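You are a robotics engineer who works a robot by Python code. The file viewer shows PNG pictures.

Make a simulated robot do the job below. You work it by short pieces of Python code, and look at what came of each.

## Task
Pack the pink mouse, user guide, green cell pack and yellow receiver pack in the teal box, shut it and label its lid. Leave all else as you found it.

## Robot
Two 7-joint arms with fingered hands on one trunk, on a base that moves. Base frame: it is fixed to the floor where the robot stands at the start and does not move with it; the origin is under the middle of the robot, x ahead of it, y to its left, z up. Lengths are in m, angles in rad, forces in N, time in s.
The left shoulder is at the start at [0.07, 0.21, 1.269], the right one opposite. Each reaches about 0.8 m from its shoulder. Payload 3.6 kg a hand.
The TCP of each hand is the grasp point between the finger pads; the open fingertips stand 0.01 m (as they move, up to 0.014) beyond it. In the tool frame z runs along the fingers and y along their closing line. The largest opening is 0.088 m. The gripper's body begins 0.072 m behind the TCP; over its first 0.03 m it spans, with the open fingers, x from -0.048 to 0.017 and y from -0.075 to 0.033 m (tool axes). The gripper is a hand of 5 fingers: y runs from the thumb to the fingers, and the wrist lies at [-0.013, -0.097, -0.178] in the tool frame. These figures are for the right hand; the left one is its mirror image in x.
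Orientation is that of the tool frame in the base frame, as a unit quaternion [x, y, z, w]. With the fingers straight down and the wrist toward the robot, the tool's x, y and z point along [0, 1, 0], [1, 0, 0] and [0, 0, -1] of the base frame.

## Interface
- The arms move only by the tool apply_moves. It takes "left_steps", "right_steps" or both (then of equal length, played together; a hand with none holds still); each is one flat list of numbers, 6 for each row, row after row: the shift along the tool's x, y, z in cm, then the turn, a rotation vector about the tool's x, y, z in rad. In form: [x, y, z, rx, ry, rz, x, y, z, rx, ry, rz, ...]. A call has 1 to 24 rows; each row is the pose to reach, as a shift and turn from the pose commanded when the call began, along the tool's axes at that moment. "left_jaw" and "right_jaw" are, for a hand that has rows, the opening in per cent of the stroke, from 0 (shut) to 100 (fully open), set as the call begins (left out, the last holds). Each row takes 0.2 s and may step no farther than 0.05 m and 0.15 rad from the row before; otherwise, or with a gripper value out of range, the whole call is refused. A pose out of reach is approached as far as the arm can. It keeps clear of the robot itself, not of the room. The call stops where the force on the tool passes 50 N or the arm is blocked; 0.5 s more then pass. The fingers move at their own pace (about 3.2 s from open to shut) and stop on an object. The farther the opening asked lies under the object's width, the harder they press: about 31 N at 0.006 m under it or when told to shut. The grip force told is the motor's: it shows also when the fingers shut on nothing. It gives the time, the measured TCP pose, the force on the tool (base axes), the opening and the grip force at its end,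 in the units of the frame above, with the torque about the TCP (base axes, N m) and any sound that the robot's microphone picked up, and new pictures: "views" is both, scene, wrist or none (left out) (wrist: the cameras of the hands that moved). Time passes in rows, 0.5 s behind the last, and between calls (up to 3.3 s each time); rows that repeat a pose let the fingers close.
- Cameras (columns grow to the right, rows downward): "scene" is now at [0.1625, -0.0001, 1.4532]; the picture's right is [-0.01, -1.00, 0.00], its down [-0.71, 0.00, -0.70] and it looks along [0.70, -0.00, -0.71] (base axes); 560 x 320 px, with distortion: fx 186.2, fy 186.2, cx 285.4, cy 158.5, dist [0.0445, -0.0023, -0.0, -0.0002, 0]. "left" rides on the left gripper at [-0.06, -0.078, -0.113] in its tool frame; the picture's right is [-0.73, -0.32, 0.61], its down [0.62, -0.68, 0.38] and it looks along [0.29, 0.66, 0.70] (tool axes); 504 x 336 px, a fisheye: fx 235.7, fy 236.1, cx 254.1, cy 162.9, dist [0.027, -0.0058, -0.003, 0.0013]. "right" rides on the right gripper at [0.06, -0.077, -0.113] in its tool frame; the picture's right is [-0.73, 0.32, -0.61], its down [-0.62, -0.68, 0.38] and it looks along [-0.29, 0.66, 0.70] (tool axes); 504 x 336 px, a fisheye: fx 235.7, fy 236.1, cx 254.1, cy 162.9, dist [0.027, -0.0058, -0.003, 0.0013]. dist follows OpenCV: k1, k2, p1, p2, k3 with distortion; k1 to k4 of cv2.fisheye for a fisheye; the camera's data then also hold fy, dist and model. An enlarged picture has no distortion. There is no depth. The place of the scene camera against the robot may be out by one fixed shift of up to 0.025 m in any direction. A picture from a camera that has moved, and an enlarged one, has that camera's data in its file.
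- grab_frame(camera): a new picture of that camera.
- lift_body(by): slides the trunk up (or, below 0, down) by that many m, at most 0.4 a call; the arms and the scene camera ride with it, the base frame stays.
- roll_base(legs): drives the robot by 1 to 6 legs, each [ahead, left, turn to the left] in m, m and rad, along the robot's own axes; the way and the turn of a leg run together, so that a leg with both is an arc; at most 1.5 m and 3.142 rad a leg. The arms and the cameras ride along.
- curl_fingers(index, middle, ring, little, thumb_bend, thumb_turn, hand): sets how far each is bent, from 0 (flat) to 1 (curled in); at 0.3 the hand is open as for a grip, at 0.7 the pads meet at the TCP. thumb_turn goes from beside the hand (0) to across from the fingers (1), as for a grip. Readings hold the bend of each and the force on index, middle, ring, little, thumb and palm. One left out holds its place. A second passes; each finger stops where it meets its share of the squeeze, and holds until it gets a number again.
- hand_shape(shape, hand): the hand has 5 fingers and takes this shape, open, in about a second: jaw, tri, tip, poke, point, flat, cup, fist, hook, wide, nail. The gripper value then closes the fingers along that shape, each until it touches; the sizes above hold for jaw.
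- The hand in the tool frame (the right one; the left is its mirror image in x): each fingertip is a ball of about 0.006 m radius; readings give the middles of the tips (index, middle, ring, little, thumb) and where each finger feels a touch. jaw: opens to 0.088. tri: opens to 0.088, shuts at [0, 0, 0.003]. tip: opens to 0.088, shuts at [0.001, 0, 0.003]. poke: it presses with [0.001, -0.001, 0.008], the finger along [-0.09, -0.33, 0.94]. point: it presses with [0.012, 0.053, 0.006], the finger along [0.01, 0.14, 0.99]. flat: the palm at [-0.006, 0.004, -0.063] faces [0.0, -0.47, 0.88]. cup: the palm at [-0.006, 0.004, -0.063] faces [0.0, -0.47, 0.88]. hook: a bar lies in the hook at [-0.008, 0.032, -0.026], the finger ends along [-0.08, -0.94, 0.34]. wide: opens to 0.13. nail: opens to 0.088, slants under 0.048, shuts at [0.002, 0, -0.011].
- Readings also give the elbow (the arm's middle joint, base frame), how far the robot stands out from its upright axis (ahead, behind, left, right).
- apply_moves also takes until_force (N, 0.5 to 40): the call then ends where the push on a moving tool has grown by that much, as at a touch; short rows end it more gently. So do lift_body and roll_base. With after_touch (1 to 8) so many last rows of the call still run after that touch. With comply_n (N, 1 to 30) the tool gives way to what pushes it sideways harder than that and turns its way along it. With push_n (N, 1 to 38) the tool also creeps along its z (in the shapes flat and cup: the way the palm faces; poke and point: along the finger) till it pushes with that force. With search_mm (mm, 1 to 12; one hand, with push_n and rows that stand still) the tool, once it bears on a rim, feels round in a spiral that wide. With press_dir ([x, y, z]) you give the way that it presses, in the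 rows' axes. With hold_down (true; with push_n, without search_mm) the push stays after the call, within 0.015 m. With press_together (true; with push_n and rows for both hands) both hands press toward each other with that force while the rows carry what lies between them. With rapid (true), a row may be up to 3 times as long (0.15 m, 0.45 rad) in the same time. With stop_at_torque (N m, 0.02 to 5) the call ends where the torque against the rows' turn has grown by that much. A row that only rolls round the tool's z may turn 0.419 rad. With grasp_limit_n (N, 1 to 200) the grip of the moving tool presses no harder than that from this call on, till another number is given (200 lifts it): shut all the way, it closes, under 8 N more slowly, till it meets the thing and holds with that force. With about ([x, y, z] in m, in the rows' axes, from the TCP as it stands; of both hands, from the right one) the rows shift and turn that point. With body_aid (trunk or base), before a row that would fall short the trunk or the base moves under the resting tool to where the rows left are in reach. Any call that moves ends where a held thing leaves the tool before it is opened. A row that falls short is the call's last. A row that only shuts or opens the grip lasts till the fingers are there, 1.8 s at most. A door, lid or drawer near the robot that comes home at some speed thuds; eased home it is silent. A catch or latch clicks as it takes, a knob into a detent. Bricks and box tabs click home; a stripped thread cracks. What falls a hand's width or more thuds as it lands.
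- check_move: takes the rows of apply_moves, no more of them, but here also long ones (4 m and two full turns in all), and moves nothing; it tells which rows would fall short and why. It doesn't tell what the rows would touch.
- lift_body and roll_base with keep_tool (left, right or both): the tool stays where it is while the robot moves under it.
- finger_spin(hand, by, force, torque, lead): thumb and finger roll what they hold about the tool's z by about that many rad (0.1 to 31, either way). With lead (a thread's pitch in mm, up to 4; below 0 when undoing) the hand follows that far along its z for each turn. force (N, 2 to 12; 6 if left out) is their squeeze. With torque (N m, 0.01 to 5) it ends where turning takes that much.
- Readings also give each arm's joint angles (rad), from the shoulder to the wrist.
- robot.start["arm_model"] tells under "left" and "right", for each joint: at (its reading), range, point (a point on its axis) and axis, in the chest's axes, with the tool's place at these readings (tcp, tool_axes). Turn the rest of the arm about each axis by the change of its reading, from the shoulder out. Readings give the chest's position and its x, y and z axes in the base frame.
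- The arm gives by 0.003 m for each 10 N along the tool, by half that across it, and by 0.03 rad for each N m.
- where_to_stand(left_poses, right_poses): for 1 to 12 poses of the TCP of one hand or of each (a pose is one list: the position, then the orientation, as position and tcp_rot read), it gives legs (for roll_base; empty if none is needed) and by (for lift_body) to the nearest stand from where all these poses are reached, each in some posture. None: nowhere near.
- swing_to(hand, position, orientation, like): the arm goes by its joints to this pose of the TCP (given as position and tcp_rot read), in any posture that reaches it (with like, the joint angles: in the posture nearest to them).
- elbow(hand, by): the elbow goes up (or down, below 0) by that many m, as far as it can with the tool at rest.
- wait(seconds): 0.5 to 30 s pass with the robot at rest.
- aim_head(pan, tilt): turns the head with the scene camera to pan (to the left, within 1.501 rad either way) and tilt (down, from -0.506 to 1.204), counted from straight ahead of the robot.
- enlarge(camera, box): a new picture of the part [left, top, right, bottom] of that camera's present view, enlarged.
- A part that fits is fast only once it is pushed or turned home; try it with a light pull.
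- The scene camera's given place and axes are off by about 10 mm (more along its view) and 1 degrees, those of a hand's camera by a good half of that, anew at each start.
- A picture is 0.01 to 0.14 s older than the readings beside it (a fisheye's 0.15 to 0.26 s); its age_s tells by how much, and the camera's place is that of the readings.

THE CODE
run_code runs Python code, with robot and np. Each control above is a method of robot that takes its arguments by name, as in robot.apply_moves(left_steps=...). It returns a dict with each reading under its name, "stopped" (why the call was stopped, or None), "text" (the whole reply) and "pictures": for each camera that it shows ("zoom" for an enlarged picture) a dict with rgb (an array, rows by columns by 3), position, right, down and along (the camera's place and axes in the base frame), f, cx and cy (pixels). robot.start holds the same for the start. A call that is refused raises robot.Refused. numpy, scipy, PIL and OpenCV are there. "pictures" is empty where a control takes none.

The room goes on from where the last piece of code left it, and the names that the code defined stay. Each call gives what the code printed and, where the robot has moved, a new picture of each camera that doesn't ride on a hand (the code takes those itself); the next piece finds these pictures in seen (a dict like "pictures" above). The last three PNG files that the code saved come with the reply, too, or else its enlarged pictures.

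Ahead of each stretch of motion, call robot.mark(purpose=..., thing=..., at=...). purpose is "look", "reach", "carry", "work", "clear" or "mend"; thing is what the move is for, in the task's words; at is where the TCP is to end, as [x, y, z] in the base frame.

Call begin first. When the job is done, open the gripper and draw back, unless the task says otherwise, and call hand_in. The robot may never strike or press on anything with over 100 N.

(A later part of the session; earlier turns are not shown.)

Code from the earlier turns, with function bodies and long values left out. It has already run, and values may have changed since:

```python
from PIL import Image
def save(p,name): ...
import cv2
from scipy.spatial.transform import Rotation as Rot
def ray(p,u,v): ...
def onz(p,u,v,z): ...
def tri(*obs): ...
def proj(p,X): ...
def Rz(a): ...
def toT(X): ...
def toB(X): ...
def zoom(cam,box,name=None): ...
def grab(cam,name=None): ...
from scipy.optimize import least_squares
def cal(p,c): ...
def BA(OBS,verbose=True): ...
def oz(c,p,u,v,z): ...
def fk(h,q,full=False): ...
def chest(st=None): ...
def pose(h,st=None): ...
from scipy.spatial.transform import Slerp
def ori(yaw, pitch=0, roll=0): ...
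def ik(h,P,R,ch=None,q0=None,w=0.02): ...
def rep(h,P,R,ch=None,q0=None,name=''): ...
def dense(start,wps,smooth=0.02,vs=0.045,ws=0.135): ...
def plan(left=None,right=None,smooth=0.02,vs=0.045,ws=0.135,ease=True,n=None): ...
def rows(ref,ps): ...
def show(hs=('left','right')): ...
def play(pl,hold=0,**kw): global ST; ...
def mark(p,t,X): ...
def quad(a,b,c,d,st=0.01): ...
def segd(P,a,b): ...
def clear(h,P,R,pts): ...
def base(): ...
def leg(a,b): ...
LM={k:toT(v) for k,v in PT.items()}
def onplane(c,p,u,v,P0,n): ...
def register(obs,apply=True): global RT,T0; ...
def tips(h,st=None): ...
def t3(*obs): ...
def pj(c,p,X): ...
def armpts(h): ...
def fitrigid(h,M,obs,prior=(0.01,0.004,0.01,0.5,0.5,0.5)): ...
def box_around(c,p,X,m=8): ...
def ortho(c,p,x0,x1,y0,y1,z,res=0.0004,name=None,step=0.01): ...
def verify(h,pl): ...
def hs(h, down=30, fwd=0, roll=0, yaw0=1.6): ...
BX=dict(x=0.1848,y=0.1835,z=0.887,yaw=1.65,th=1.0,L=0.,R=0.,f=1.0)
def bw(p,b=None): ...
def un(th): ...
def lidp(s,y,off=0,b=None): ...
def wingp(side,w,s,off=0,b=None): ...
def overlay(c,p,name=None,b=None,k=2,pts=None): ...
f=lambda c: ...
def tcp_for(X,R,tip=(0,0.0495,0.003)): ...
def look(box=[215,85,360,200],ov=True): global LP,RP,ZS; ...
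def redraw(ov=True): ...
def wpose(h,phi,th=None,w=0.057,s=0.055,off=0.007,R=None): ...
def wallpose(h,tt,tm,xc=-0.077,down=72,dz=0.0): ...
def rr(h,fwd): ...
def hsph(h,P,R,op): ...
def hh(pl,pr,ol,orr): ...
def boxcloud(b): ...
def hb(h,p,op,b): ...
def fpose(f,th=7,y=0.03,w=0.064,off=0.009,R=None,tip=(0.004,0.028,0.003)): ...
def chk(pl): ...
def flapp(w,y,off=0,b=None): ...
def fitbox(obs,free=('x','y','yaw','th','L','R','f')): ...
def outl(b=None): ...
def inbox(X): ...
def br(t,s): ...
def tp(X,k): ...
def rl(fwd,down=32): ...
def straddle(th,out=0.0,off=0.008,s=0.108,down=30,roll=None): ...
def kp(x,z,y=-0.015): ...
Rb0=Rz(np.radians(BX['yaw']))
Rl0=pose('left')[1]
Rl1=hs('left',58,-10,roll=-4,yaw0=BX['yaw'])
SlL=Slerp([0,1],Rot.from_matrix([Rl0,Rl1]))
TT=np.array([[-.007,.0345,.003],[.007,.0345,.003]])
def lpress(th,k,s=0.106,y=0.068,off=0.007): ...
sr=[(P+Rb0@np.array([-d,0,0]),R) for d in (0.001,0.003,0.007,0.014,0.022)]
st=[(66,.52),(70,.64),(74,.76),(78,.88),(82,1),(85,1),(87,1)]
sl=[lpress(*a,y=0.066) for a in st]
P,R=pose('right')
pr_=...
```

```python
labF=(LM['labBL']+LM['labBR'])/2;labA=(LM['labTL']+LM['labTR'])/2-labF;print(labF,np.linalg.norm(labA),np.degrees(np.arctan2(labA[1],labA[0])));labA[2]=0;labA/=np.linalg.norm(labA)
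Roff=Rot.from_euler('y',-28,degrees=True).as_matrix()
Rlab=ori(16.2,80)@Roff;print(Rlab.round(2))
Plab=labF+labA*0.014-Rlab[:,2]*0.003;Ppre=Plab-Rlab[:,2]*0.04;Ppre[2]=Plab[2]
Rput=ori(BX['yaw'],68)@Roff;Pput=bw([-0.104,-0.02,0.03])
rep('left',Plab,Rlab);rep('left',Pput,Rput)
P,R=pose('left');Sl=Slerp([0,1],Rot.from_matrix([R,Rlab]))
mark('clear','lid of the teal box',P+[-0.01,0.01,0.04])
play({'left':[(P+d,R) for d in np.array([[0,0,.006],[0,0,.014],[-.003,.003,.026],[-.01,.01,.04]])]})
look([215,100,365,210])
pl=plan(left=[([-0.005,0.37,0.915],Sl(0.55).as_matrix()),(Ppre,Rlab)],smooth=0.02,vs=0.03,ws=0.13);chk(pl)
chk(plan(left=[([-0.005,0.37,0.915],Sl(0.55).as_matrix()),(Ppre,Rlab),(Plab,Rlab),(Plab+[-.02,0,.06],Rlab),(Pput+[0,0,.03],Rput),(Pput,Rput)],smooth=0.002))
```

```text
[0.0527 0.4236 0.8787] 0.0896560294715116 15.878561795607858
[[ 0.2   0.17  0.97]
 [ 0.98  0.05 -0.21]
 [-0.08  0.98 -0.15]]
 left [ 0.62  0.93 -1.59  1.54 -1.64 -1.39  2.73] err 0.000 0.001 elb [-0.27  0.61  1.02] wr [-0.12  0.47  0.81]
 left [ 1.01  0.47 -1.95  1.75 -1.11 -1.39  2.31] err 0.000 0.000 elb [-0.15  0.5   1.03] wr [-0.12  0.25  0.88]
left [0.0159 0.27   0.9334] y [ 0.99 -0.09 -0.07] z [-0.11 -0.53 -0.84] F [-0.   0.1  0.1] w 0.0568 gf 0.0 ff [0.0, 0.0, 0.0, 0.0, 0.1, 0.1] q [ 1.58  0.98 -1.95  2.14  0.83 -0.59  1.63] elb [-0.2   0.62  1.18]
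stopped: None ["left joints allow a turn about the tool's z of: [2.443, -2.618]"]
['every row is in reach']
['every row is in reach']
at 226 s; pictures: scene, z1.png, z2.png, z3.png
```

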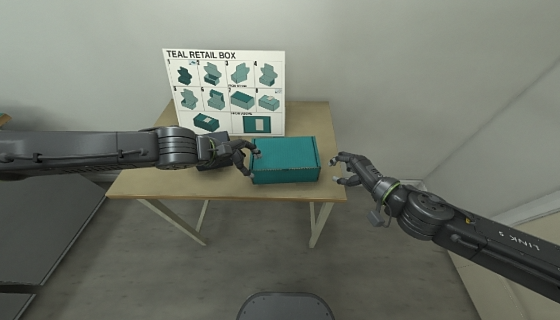

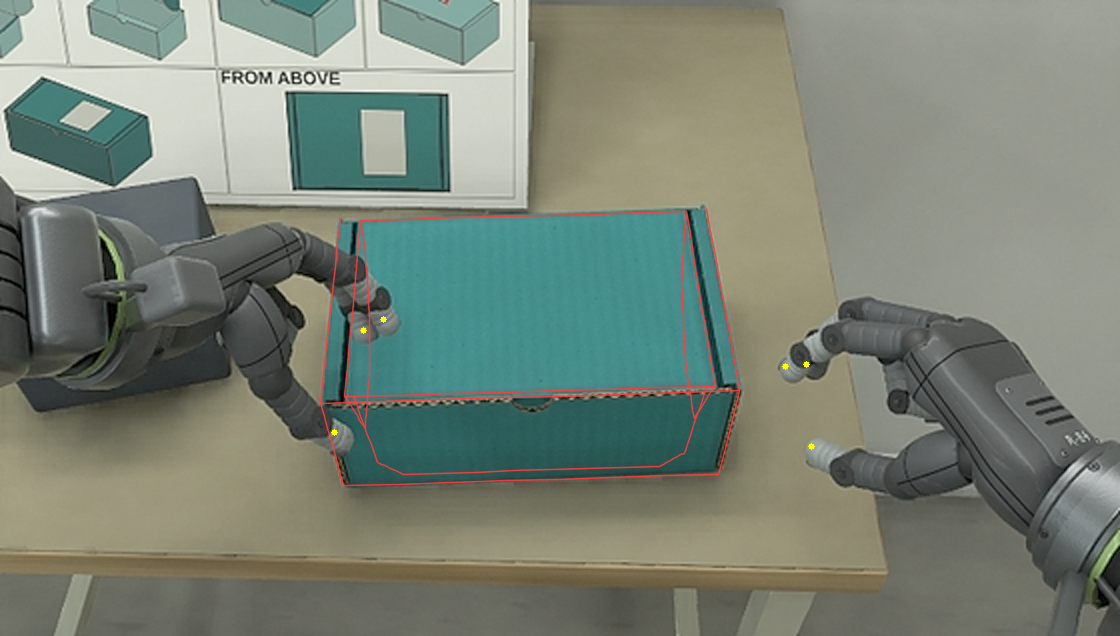

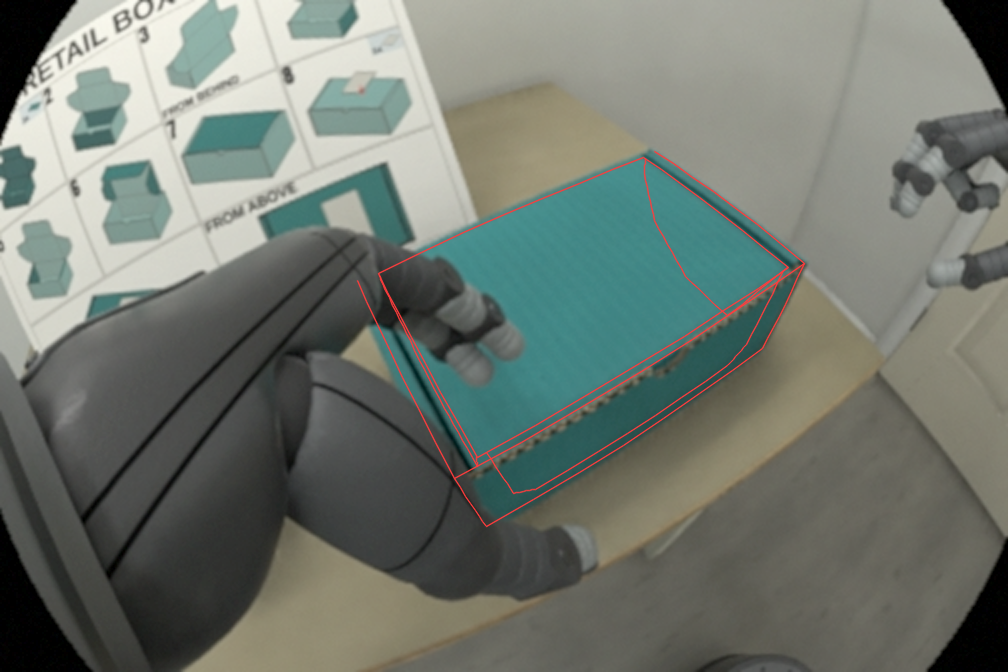

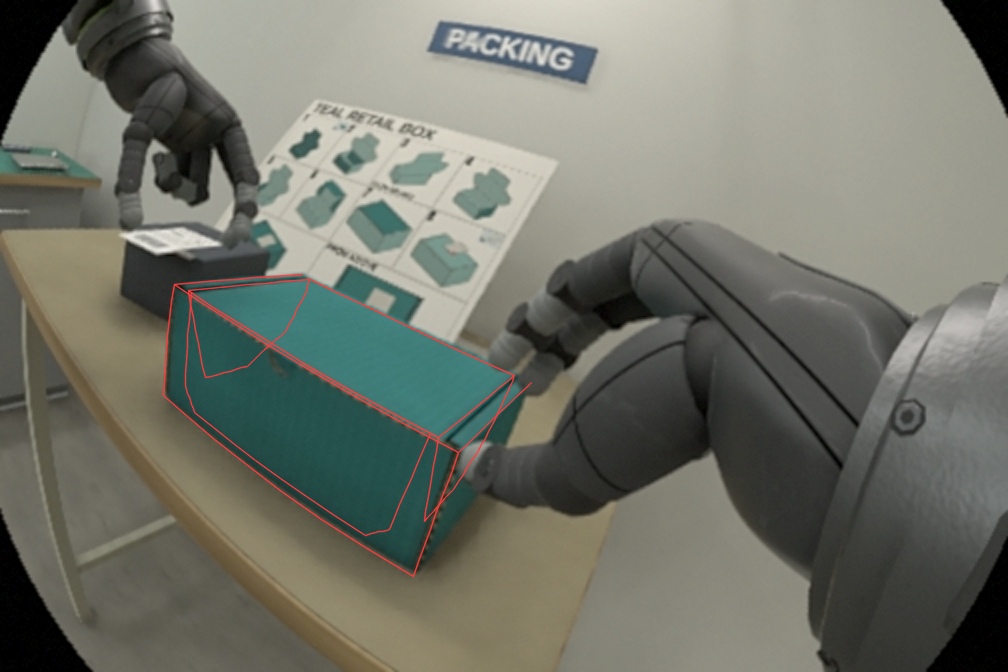

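```python
mark('reach','label',Plab)
play(pl,left_jaw=34);print(tips('left'))
S40=grab('scene');Z40=zoom('scene',[180,125,255,190]);L40=grab('left');R40=grab('right')
LK=['labTL','labTR','labBR','labBL']
def dots(c,p,X,name,k=2):
    im=cv2.resize(p['rgb'],None,fx=k,fy=k,interpolation=cv2.INTER_CUBIC)
    for u in pj(c,p,X)*k: cv2.circle(im,tuple(int(x) for x in u),3,(255,0,0),-1)
    Image.fromarray(im).save(name)
X=np.vstack([[LM[k] for k in LK],tips('left')[[0,1,4]]])
dots('s',Z40,X,'z1.png');dots('l',L40,X,'z2.png');ZR40=zoom('right',box_around('r',R40,X,10));dots('r',ZR40,X,'z3.png')
```

```text
left [0.0262 0.4354 0.8781] y [0.17 0.06 0.98] z [ 0.97 -0.21 -0.15] F [-0.3  0.1  0.1] w 0.0287 gf 0.1 ff [0.0, 0.0, 0.0, 0.0, 0.1, 0.1] q [ 0.46  1.   -1.48  1.64 -1.71 -1.41  2.71] elb [-0.3   0.62  1.02]
stopped: None ["left joints allow a turn about the tool's z of: [3.142, -3.316]"]
[[ 0.0326  0.4285  0.8979]
 [ 0.0355  0.4431  0.898 ]
 [-0.0157  0.4643  0.8779]
 [-0.0186  0.4762  0.8768]
 [ 0.0246  0.434   0.8565]]
at 229 s; pictures: scene, z1.png, z2.png, z3.png
```

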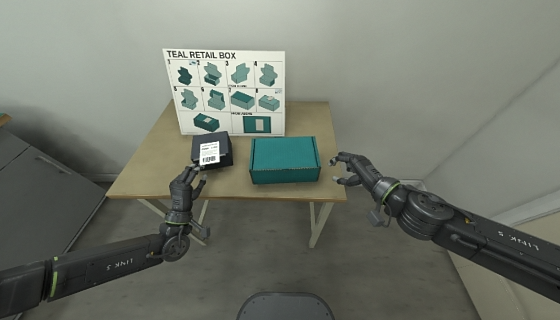

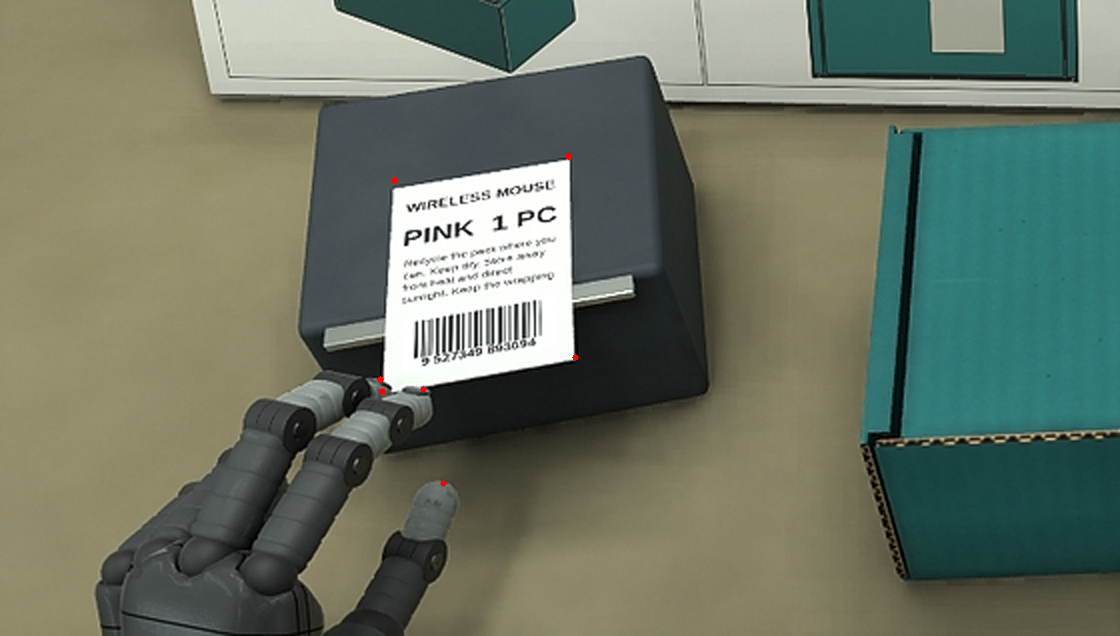

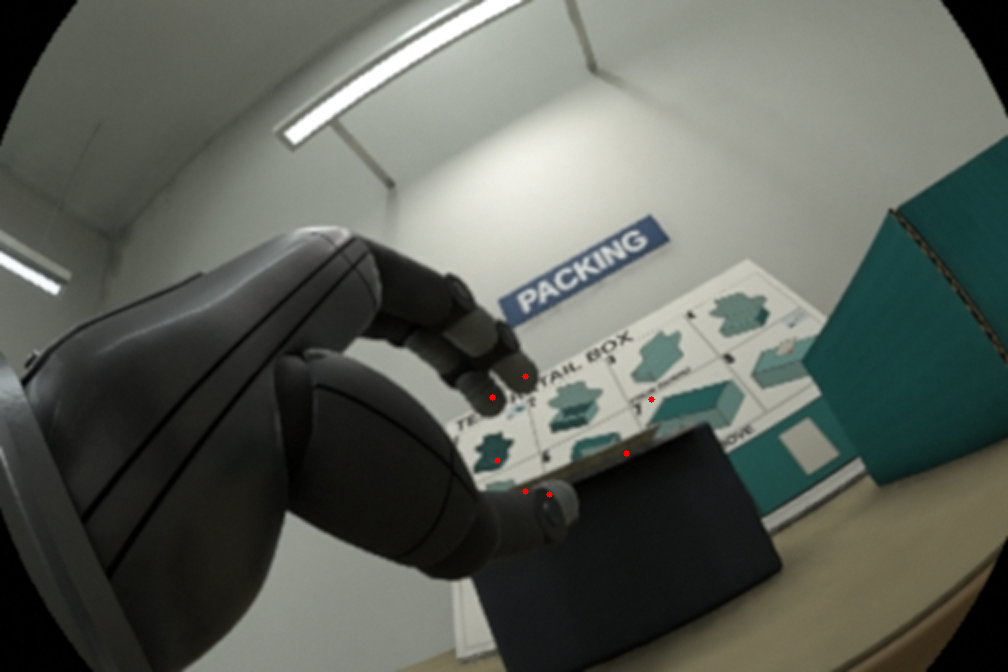

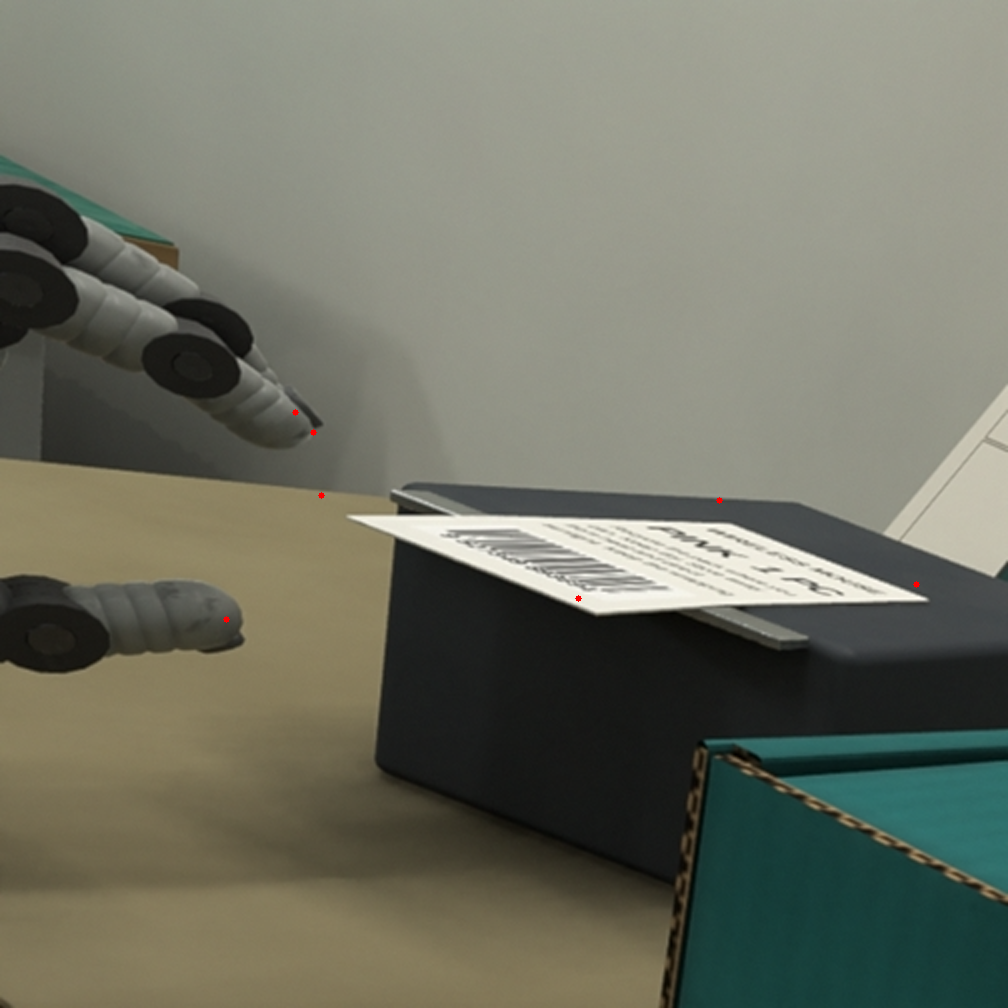

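```python
tq=lambda a,b:t3(('s',Z40,a[0]/2,a[1]/2),('r',ZR40,b[0]/2,b[1]/2))
LB={k:tq(a,b) for k,a,b in [('TL',(393,187),(732,523)),('TR',(569,159),(929,600)),('BR',(576,359),(596,614)),('BL',(385,394),(346,516)),('barR',(634,289),(775,641)),('barL',(324,344),(391,492)),('thumb',(435,503),(210,614)),('index',(412,408),(279,418))]}
for k,v in LB.items(): print(k,v)
F_=(LB['BL'][0]+LB['BR'][0])/2;print(F_,(LB['barR'][0]-F_)@labA,(LB['barL'][0]-F_)@labA)
print(LB['thumb'][0]-tips('left')[4],LB['index'][0]-tips('left')[0])
```

```text
TL (array([0.1354, 0.4804, 0.876 ]), array([0.0013, 0.0013]))
TR (array([0.1514, 0.422 , 0.8761]), array([0.001, 0.001]))
BR (array([0.0646, 0.3963, 0.8742]), array([0.0008, 0.0008]))
BL (array([0.0478, 0.4542, 0.8743]), array([0.0011, 0.0011]))
barR (array([0.0937, 0.3847, 0.8745]), array([0., 0.]))
barL (array([0.0666, 0.4815, 0.8738]), array([0.0007, 0.0007]))
thumb (array([0.0202, 0.4347, 0.8564]), array([0.0025, 0.0025]))
index (array([0.0263, 0.4292, 0.8991]), array([0.0015, 0.0015]))
[0.0562 0.4253 0.8742] 0.02494265770558076 0.025370973994267833
[-0.0044  0.0007 -0.0001] [-0.0062  0.0007  0.0012]
at 229 s; pictures: none, as the robot has not moved
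```

```python
Plab=F_+labA*0.0145-Rlab[:,2]*0.003;Plab[2]=0.8752
mark('reach','label',Plab)
pl=plan(left=[(Plab,Rlab)],vs=0.012)
if chk(pl):
    play(pl,left_jaw=20)
    ST=robot.apply_moves(left_steps=[0]*6,left_jaw=0,grasp_limit_n=12);show(['left']);print(tips('left'))
def lablook(X=None,m=10):
    global Z41,ZR41,L41
    X=np.vstack([[LM[k] for k in LK],tips('left')[[0,1,4]]]) if X is None else X
    S=grab('scene');Rr=grab('right');L41=grab('left','z2.png')
    Z41=zoom('scene',box_around('s',S,X,m+4));dots('s',Z41,X,'z1.png');ZR41=zoom('right',box_around('r',Rr,X,m));dots('r',ZR41,X,'z3.png')
lablook()
```

```text
['every row is in reach']
left [0.0675 0.4294 0.8755] y [0.17 0.05 0.98] z [ 0.97 -0.21 -0.16] F [-0.  -0.5 -0.5] w 0.0178 gf 0.1 ff [0.0, 0.1, 0.1, 0.1, 0.1, 0.1] q [ 0.41  0.91 -1.28  1.52 -1.78 -1.26  2.76] elb [-0.3   0.61  1.  ]
stopped: None ["left joints allow a turn about the tool's z of: [3.316, -3.491]"]
left [0.0681 0.4294 0.8759] y [0.17 0.05 0.98] z [ 0.97 -0.2  -0.16] F [1.6 0.8 2.7] w 0.0001 gf 11.9 ff [3.5, 8.8, 0.1, 0.0, 10.0, 0.0] q [ 0.41  0.91 -1.28  1.52 -1.78 -1.26  2.75] elb [-0.3   0.61  1.  ]
stopped: None ['left_mean force: [0.26, -0.31, 1.45]', 'left_touch: [[-0.007, -0.0008, 0.0026], [0.0056, 0.0003, 0.0035], -, -, [-0.0012, -0.0007, 0.0017]]', 'right_mean force: [-0.22, 0.11, -0.03]', "left joints allow a turn about the tool's z of: [3.316, -3.491]"]
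[[0.0688 0.422  0.8793]
 [0.0735 0.4347 0.8788]
 [0.0209 0.4601 0.876 ]
 [0.0192 0.4693 0.8751]
 [0.0691 0.4273 0.8703]]
at 232 s; pictures: scene, z2.png, z1.png, z3.png
```

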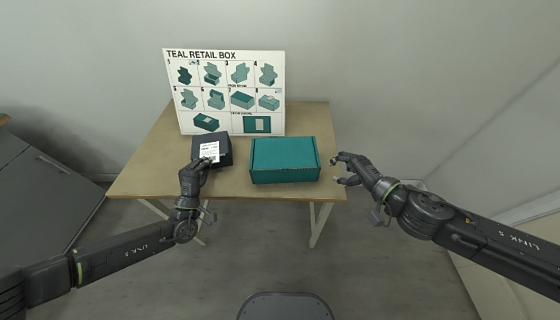

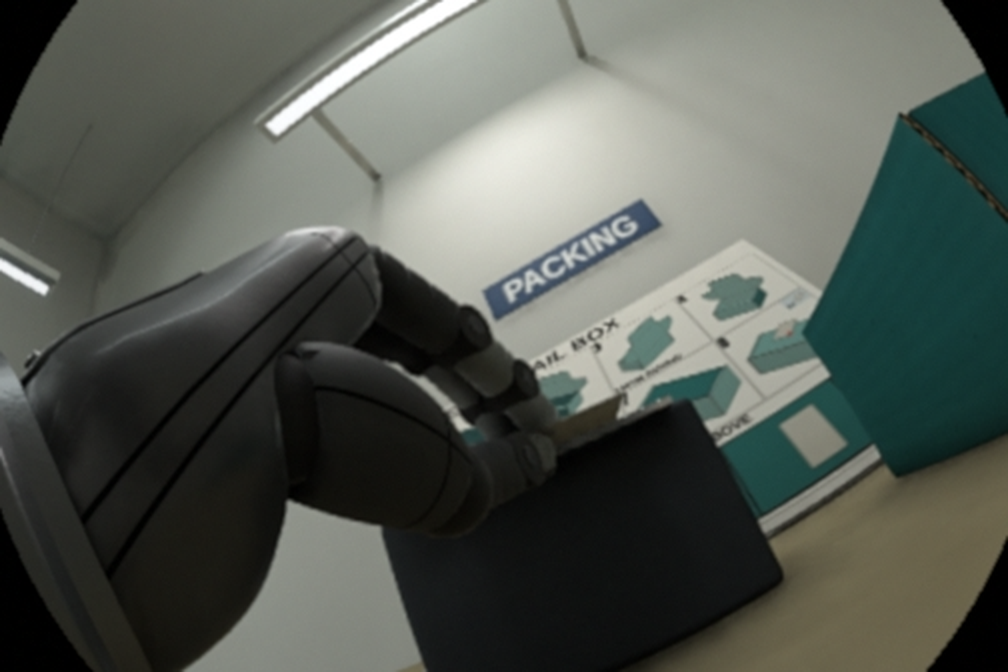

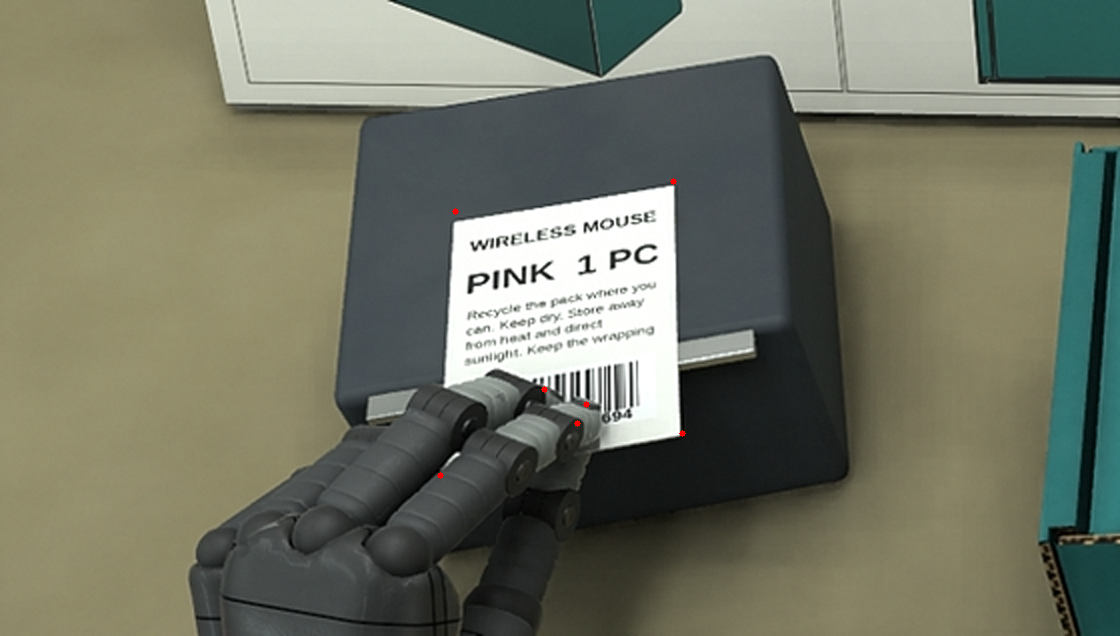

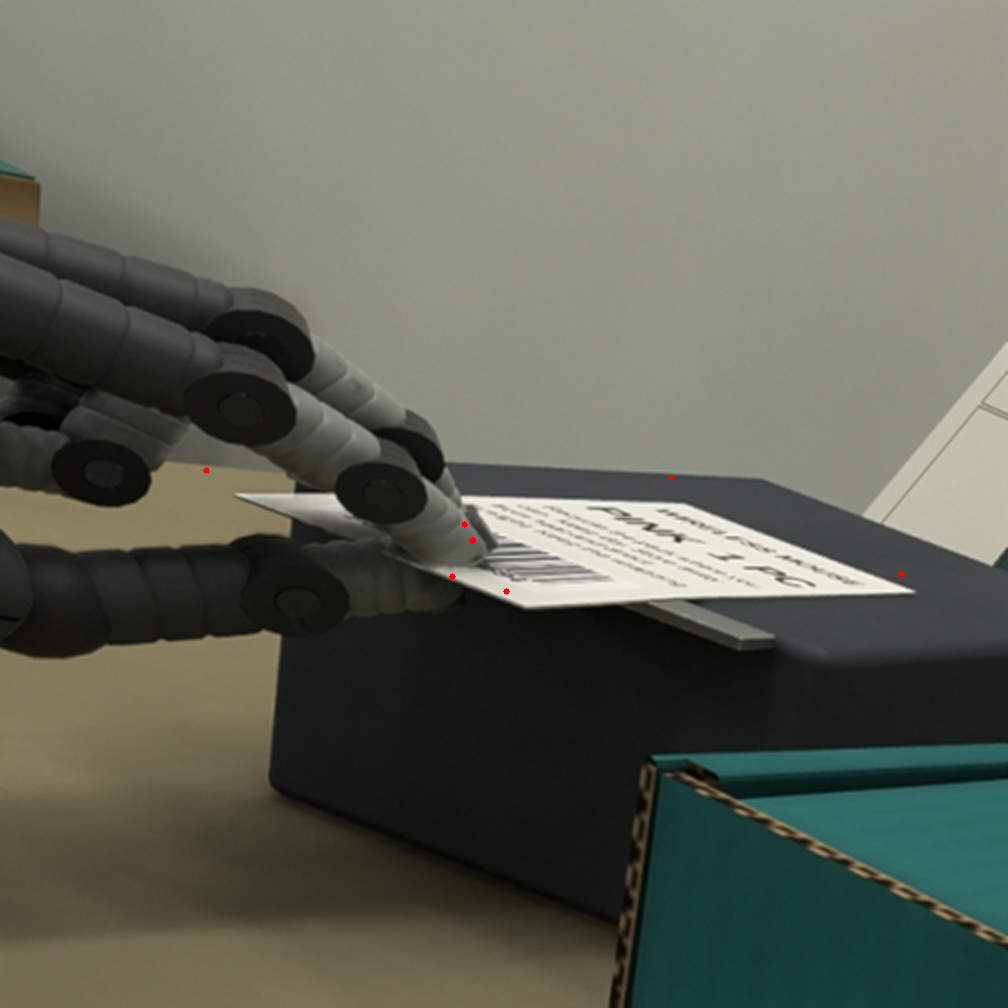

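```python
P,R=pose('left')
mark('carry','label',Pput)
play({'left':[(P+[0,0,z]-labA*o,R) for z,o in [(0.003,0),(0.008,0.0005),(0.015,0.001),(0.023,0.002),(0.03,0.003)]]})
lablook()
```

```text
left [0.0627 0.4287 0.9065] y [0.17 0.05 0.99] z [ 0.97 -0.2  -0.15] F [-0.1  1.   0. ] w 0.0001 gf 12.0 ff [5.7, 5.3, 0.1, 0.1, 10.4, 0.1] q [ 0.36  0.97 -1.18  1.66 -1.77 -1.2   2.7 ] elb [-0.31  0.62  1.01]
stopped: None ['left_touch: [[-0.0069, 0.0002, 0.0029], [0.0107, -0.0014, 0.0028], -, -, [0.0012, -0.0012, 0.0024]]', "left joints allow a turn about the tool's z of: [3.316, -3.142]"]
at 234 s; pictures: scene, z2.png, z1.png, z3.png
```

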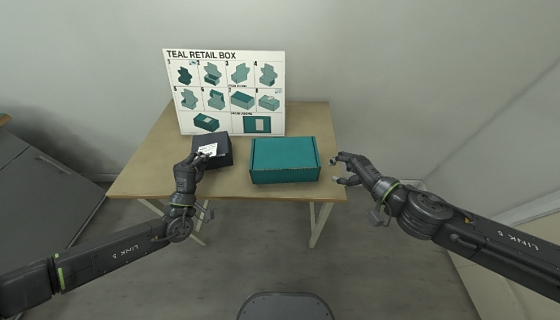

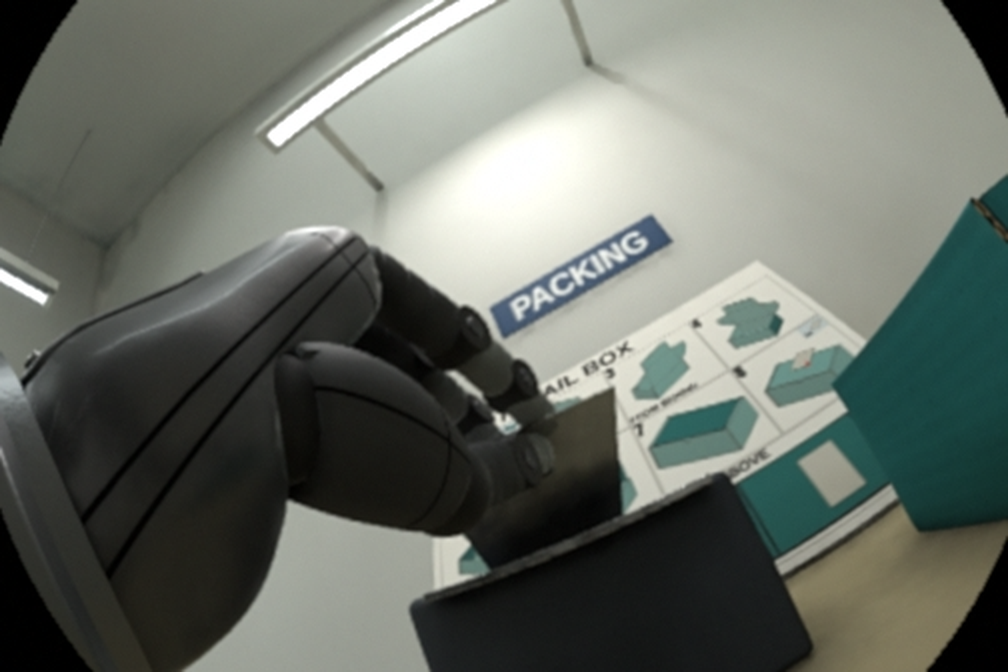

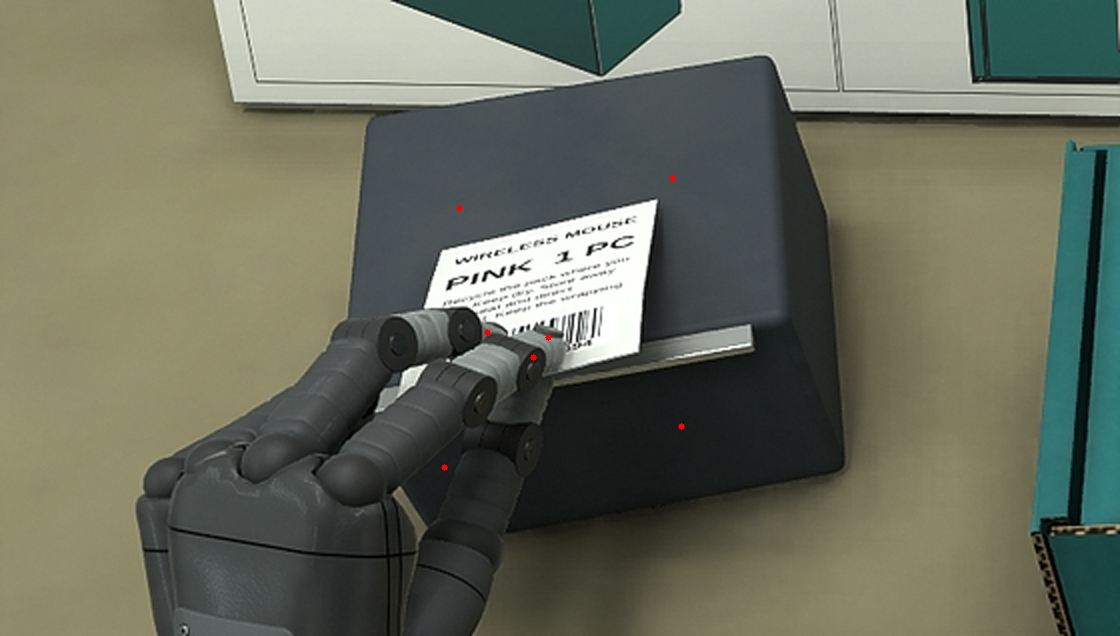

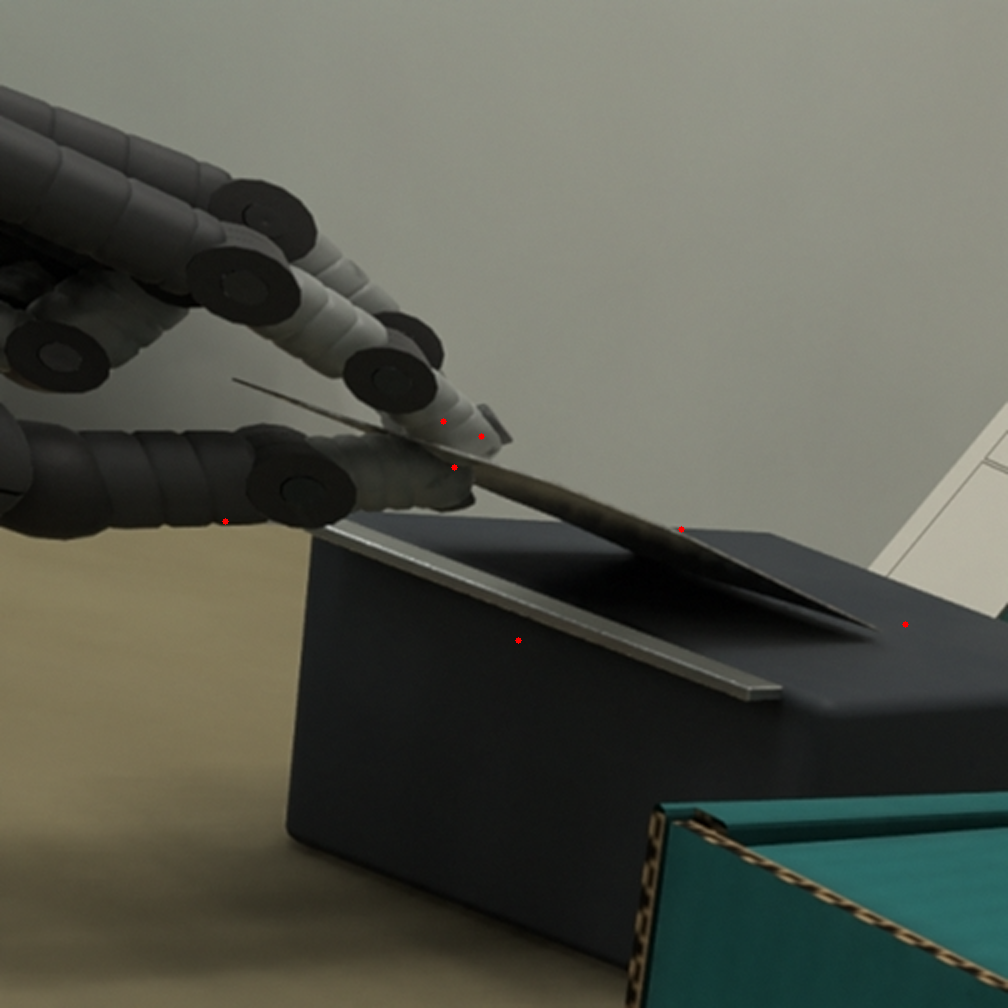

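```python
P,R=pose('left');Rput=ori(BX['yaw']-2,80)@Roff;Pput=bw([-0.10,-0.018,0.058])
pl=plan(left=[(P+[-0.003,-0.005,0.04],R),(Pput,Rput)],vs=0.028,smooth=0.012)
mark('carry','label',bw([-0.10,-0.018,0.03]))
if chk(pl): play(pl)
TG=bw([[-0.021,0.01,0],[-0.021,-0.05,0],[-0.111,-0.05,0],[-0.111,0.01,0]])
lablook(np.vstack([TG,bw([[0,.11,0],[0,-.11,0],[-.132,-.11,0]]),tips('left')[[0,4]]]),6)
```

```text
['every row is in reach']
left [0.073  0.1726 0.9439] y [0.18 0.01 0.98] z [ 0.89 -0.43 -0.16] F [-0.2  0.2 -0.5] w 0.0001 gf 11.7 ff [6.9, 6.3, 0.0, 0.0, 13.1, 0.1] q [ 0.49  0.5  -1.26  1.69 -1.73 -0.94  2.32] elb [-0.25  0.5   0.95]
stopped: None ['left_touch: [[-0.0072, -0.0005, 0.0012], [0.0097, -0.0019, 0.0039], -, -, [0.0021, -0.0009, 0.002]]', "left joints allow a turn about the tool's z of: [4.189, -2.269]"]
at 237 s; pictures: scene, z2.png, z1.png, z3.png
```

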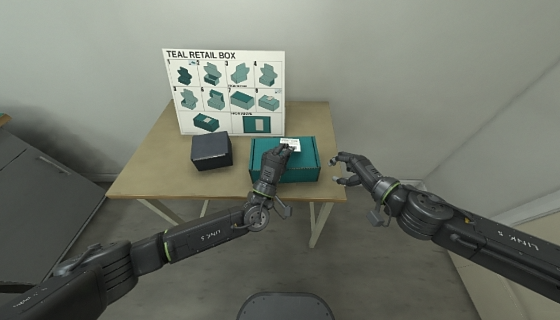

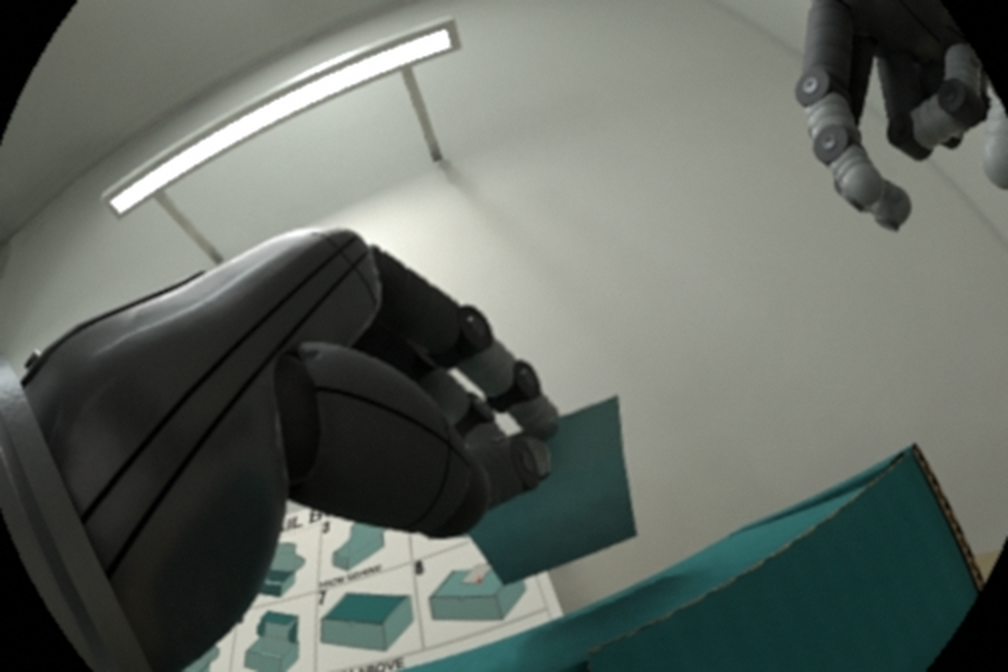

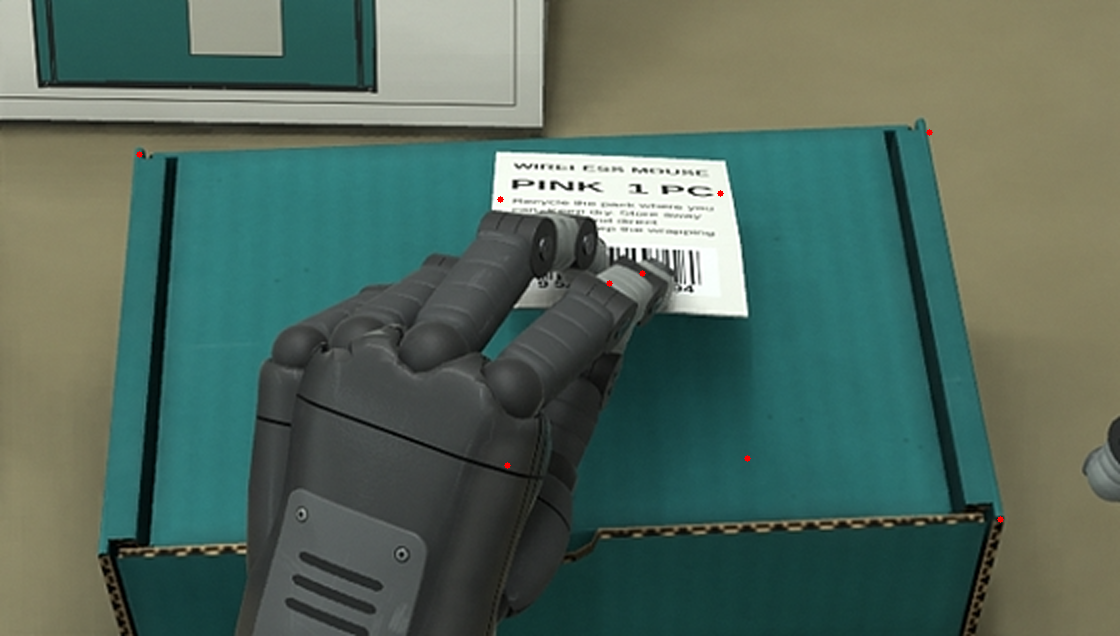

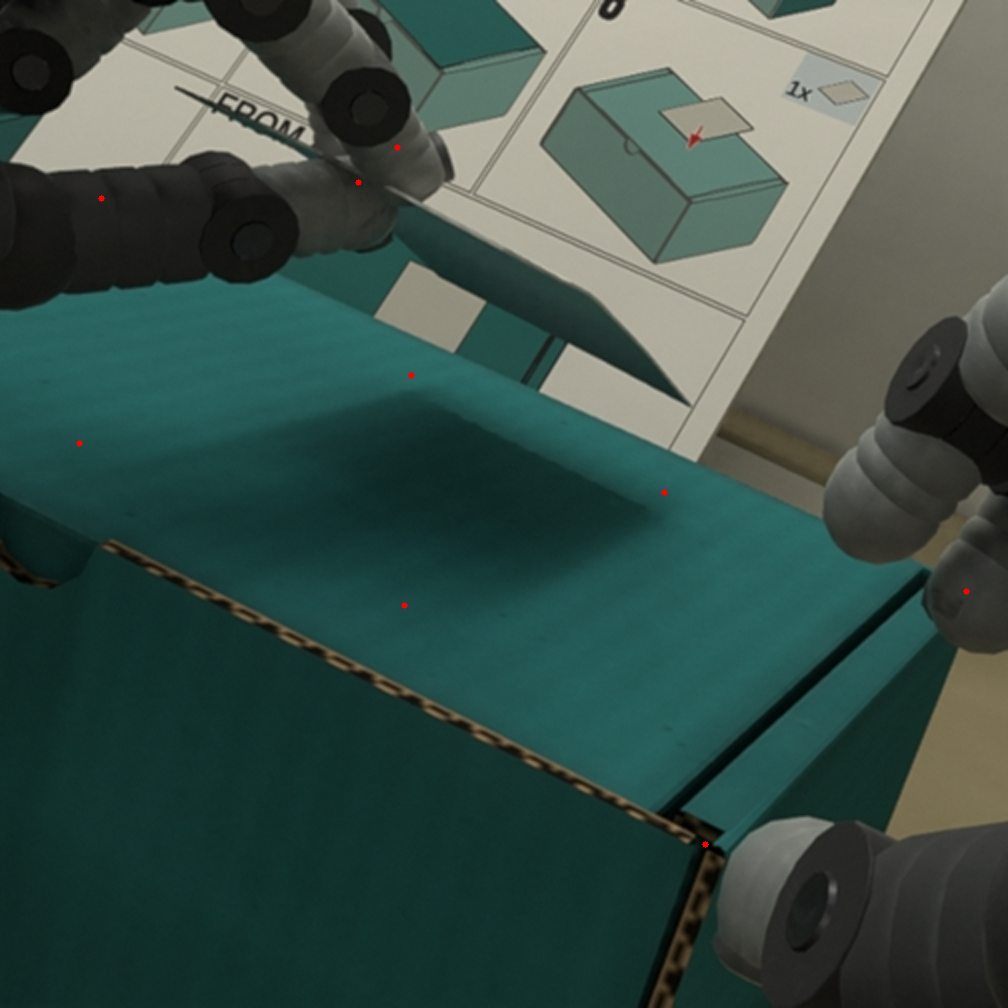

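```python
def fitlab(obs):
    M=np.array([[.045,.03,0],[.045,-.03,0],[-.045,-.03,0],[-.045,.03,0]])
    pts=lambda x:Rot.from_euler('ZYX',x[3:]).apply(M)+x[:3]
    f=lambda x:np.concatenate([(pj(c,p,bw(pts(x)[i]))[0]-[u/2,v/2])/(p['f']*(0.012 if c=='l' else 0.004 if c=='r' else 0.001)) for i,c,p,u,v in obs])
    s=least_squares(f,[-.07,-.02,.04,0,.3,0],x_scale=[.01]*3+[.1]*3,loss='soft_l1');print(s.x[:3],np.degrees(s.x[3:]),s.fun.round(1));print(pts(s.x));return s.x,pts(s.x)
xl,LP_=fitlab([(0,'s',Z41,497,152),(1,'s',Z41,724,160),(2,'s',Z41,748,317),(3,'r',ZR41,175,88),(2,'r',ZR41,594,293),(1,'r',ZR41,692,407),(2,'l',L41,618,396),(1,'l',L41,637,535),(0,'l',L41,504,584)])
for n,a,b in [('lidFR',(953,512),(655,808)),('notchR',(597,533),(104,545)),('FR',(1002,518),(727,853)),('lidBR',(885,130),(912,565))]:
    X,e=t3(('s',Z41,a[0]/2,a[1]/2),('r',ZR41,b[0]/2,b[1]/2));print(n,inbox(X),e)
print([inbox(oz('s',Z41,u/2,v/2,0.884)).round(4) for u,v in [(178,157),(885,130),(953,512),(152,545)]])
Zd=zoom('scene',[238,111,276,137],'z1.png')
```

```text
[-0.0653 -0.0186  0.0359] [-1.243  22.2948  3.0724] [  0.3  -0.2  -0.4   0.    0.9  -0.2   0.3   2.  -14.   -3.7  -1.6   1.    0.    0.5  -0.5  -0.7   0.3  -1.2]
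[[-0.0224  0.0104  0.0203]
 [-0.0249 -0.0495  0.0173]
 [-0.1082 -0.0477  0.0515]
 [-0.1057  0.0122  0.0545]]
lidFR [-0.1269 -0.1    -0.0023] [0.0008 0.0008]
notchR [-0.1292 -0.0119 -0.0035] [0.0007 0.0007]
FR [-0.1295 -0.1117 -0.0019] [0.0008 0.0008]
lidBR [ 0.0013 -0.0975  0.    ] [0.0002 0.0002]
[array([-0.    ,  0.0995, -0.0015]), array([ 0.003 , -0.0981, -0.0015]), array([-0.1282, -0.0991, -0.0015]), array([-0.1309,  0.097 , -0.0015])]
at 237 s; pictures: z1.png
```

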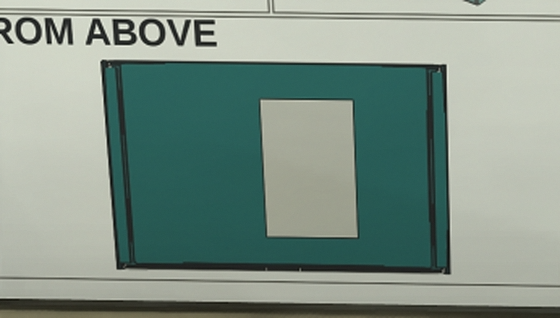

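```python
H=cv2.getPerspectiveTransform(np.float32([(101,60),(446,65),(451,274),(117,269)]),np.float32([(.068,.11),(.068,-.11),(-.068,-.11),(-.068,.11)]))
dl=cv2.perspectiveTransform(np.float32([[(260,99),(353,100),(358,238),(266,237)]]),H)[0];print(dl,dl.mean(0))
c0=bw([-0.064,-0.0002,0]);BX['yaw']+=0.8;c1=bw([-0.064,0,0]);BX['x']+=c0[0]-c1[0];BX['y']+=c0[1]-c1[1]
LC=np.array([-0.064+dl.mean(0)[0],dl.mean(0)[1],-0.002])
TG=bw(LC+np.array([[.045,.03,0],[.045,-.03,0],[-.045,-.03,0],[-.045,.03,0]]))
xl,LP_=fitlab([(0,'s',Z41,497,152),(1,'s',Z41,724,160),(2,'s',Z41,748,317),(3,'r',ZR41,175,88),(1,'r',ZR41,692,407),(2,'l',L41,618,396),(1,'l',L41,637,535),(0,'l',L41,504,584)])
Rb0=Rz(np.radians(BX['yaw']))
def labmove(xl,LP_,pitch,h):
    dR=Rb0@Rot.from_euler('ZYX',[0,np.radians(pitch),0]).as_matrix()@Rot.from_euler('ZYX',xl[3:]).as_matrix().T@Rb0.T
    P,R=pose('left');E=bw(LP_[:2].mean(0));return (bw(LC+[.045,0,h])+dR@(P-E),dR@R)
tg=labmove(xl,LP_,22.5,0.004);print(inbox(tg[0]),inbox(tg[0]+tg[1]@[0,-.03,-.015]),inbox(tg[0]+tg[1]@[0,-.045,-.04]))
mark('carry','label',tg[0])
pl=plan(left=[tg],vs=0.007,ws=0.03)
if chk(pl): play(pl)
lablook(np.vstack([TG,bw([[0,.11,0],[0,-.11,0],[-.132,-.11,0]]),tips('left')[[0,4]]]),6)
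```

```text
[[ 0.0447  0.0098]
 [ 0.045  -0.0498]
 [-0.0449 -0.0497]
 [-0.0451  0.0106]] [-0.0001 -0.0198]
[-0.0663 -0.0182  0.0368] [-2.4222 22.4981  2.9273] [ 0.3 -0.3 -0.2  0.2  0.2 -0.3 -0.2  0.9 -1.8  0.5 -0.5 -0.2 -0.6 -1.   0.2 -1.4]
[[-0.0229  0.01    0.021 ]
 [-0.0266 -0.0498  0.0182]
 [-0.1097 -0.0463  0.0526]
 [-0.106   0.0135  0.0554]]
[-0.0943 -0.0178  0.0407] [-0.1128 -0.0121  0.0133] [-0.1373 -0.0011  0.002 ]
['every row is in reach']
left [0.0767 0.1695 0.9237] y [0.17 0.06 0.98] z [ 0.91 -0.38 -0.13] F [-0.8 -0.7 -0.1] w 0.0001 gf 11.9 ff [6.2, 6.4, 0.0, 0.0, 12.8, 0.1] q [ 0.47  0.42 -1.27  1.58 -1.77 -1.03  2.37] elb [-0.24  0.48  0.94]
stopped: None ['left_touch: [[-0.0057, -0.0014, 0.0017], [0.011, -0.0018, 0.0015], -, -, [0.002, -0.0024, 0.0018]]', "left joints allow a turn about the tool's z of: [4.189, -2.269]"]
at 239 s; pictures: scene, z2.png, z1.png, z3.png
```

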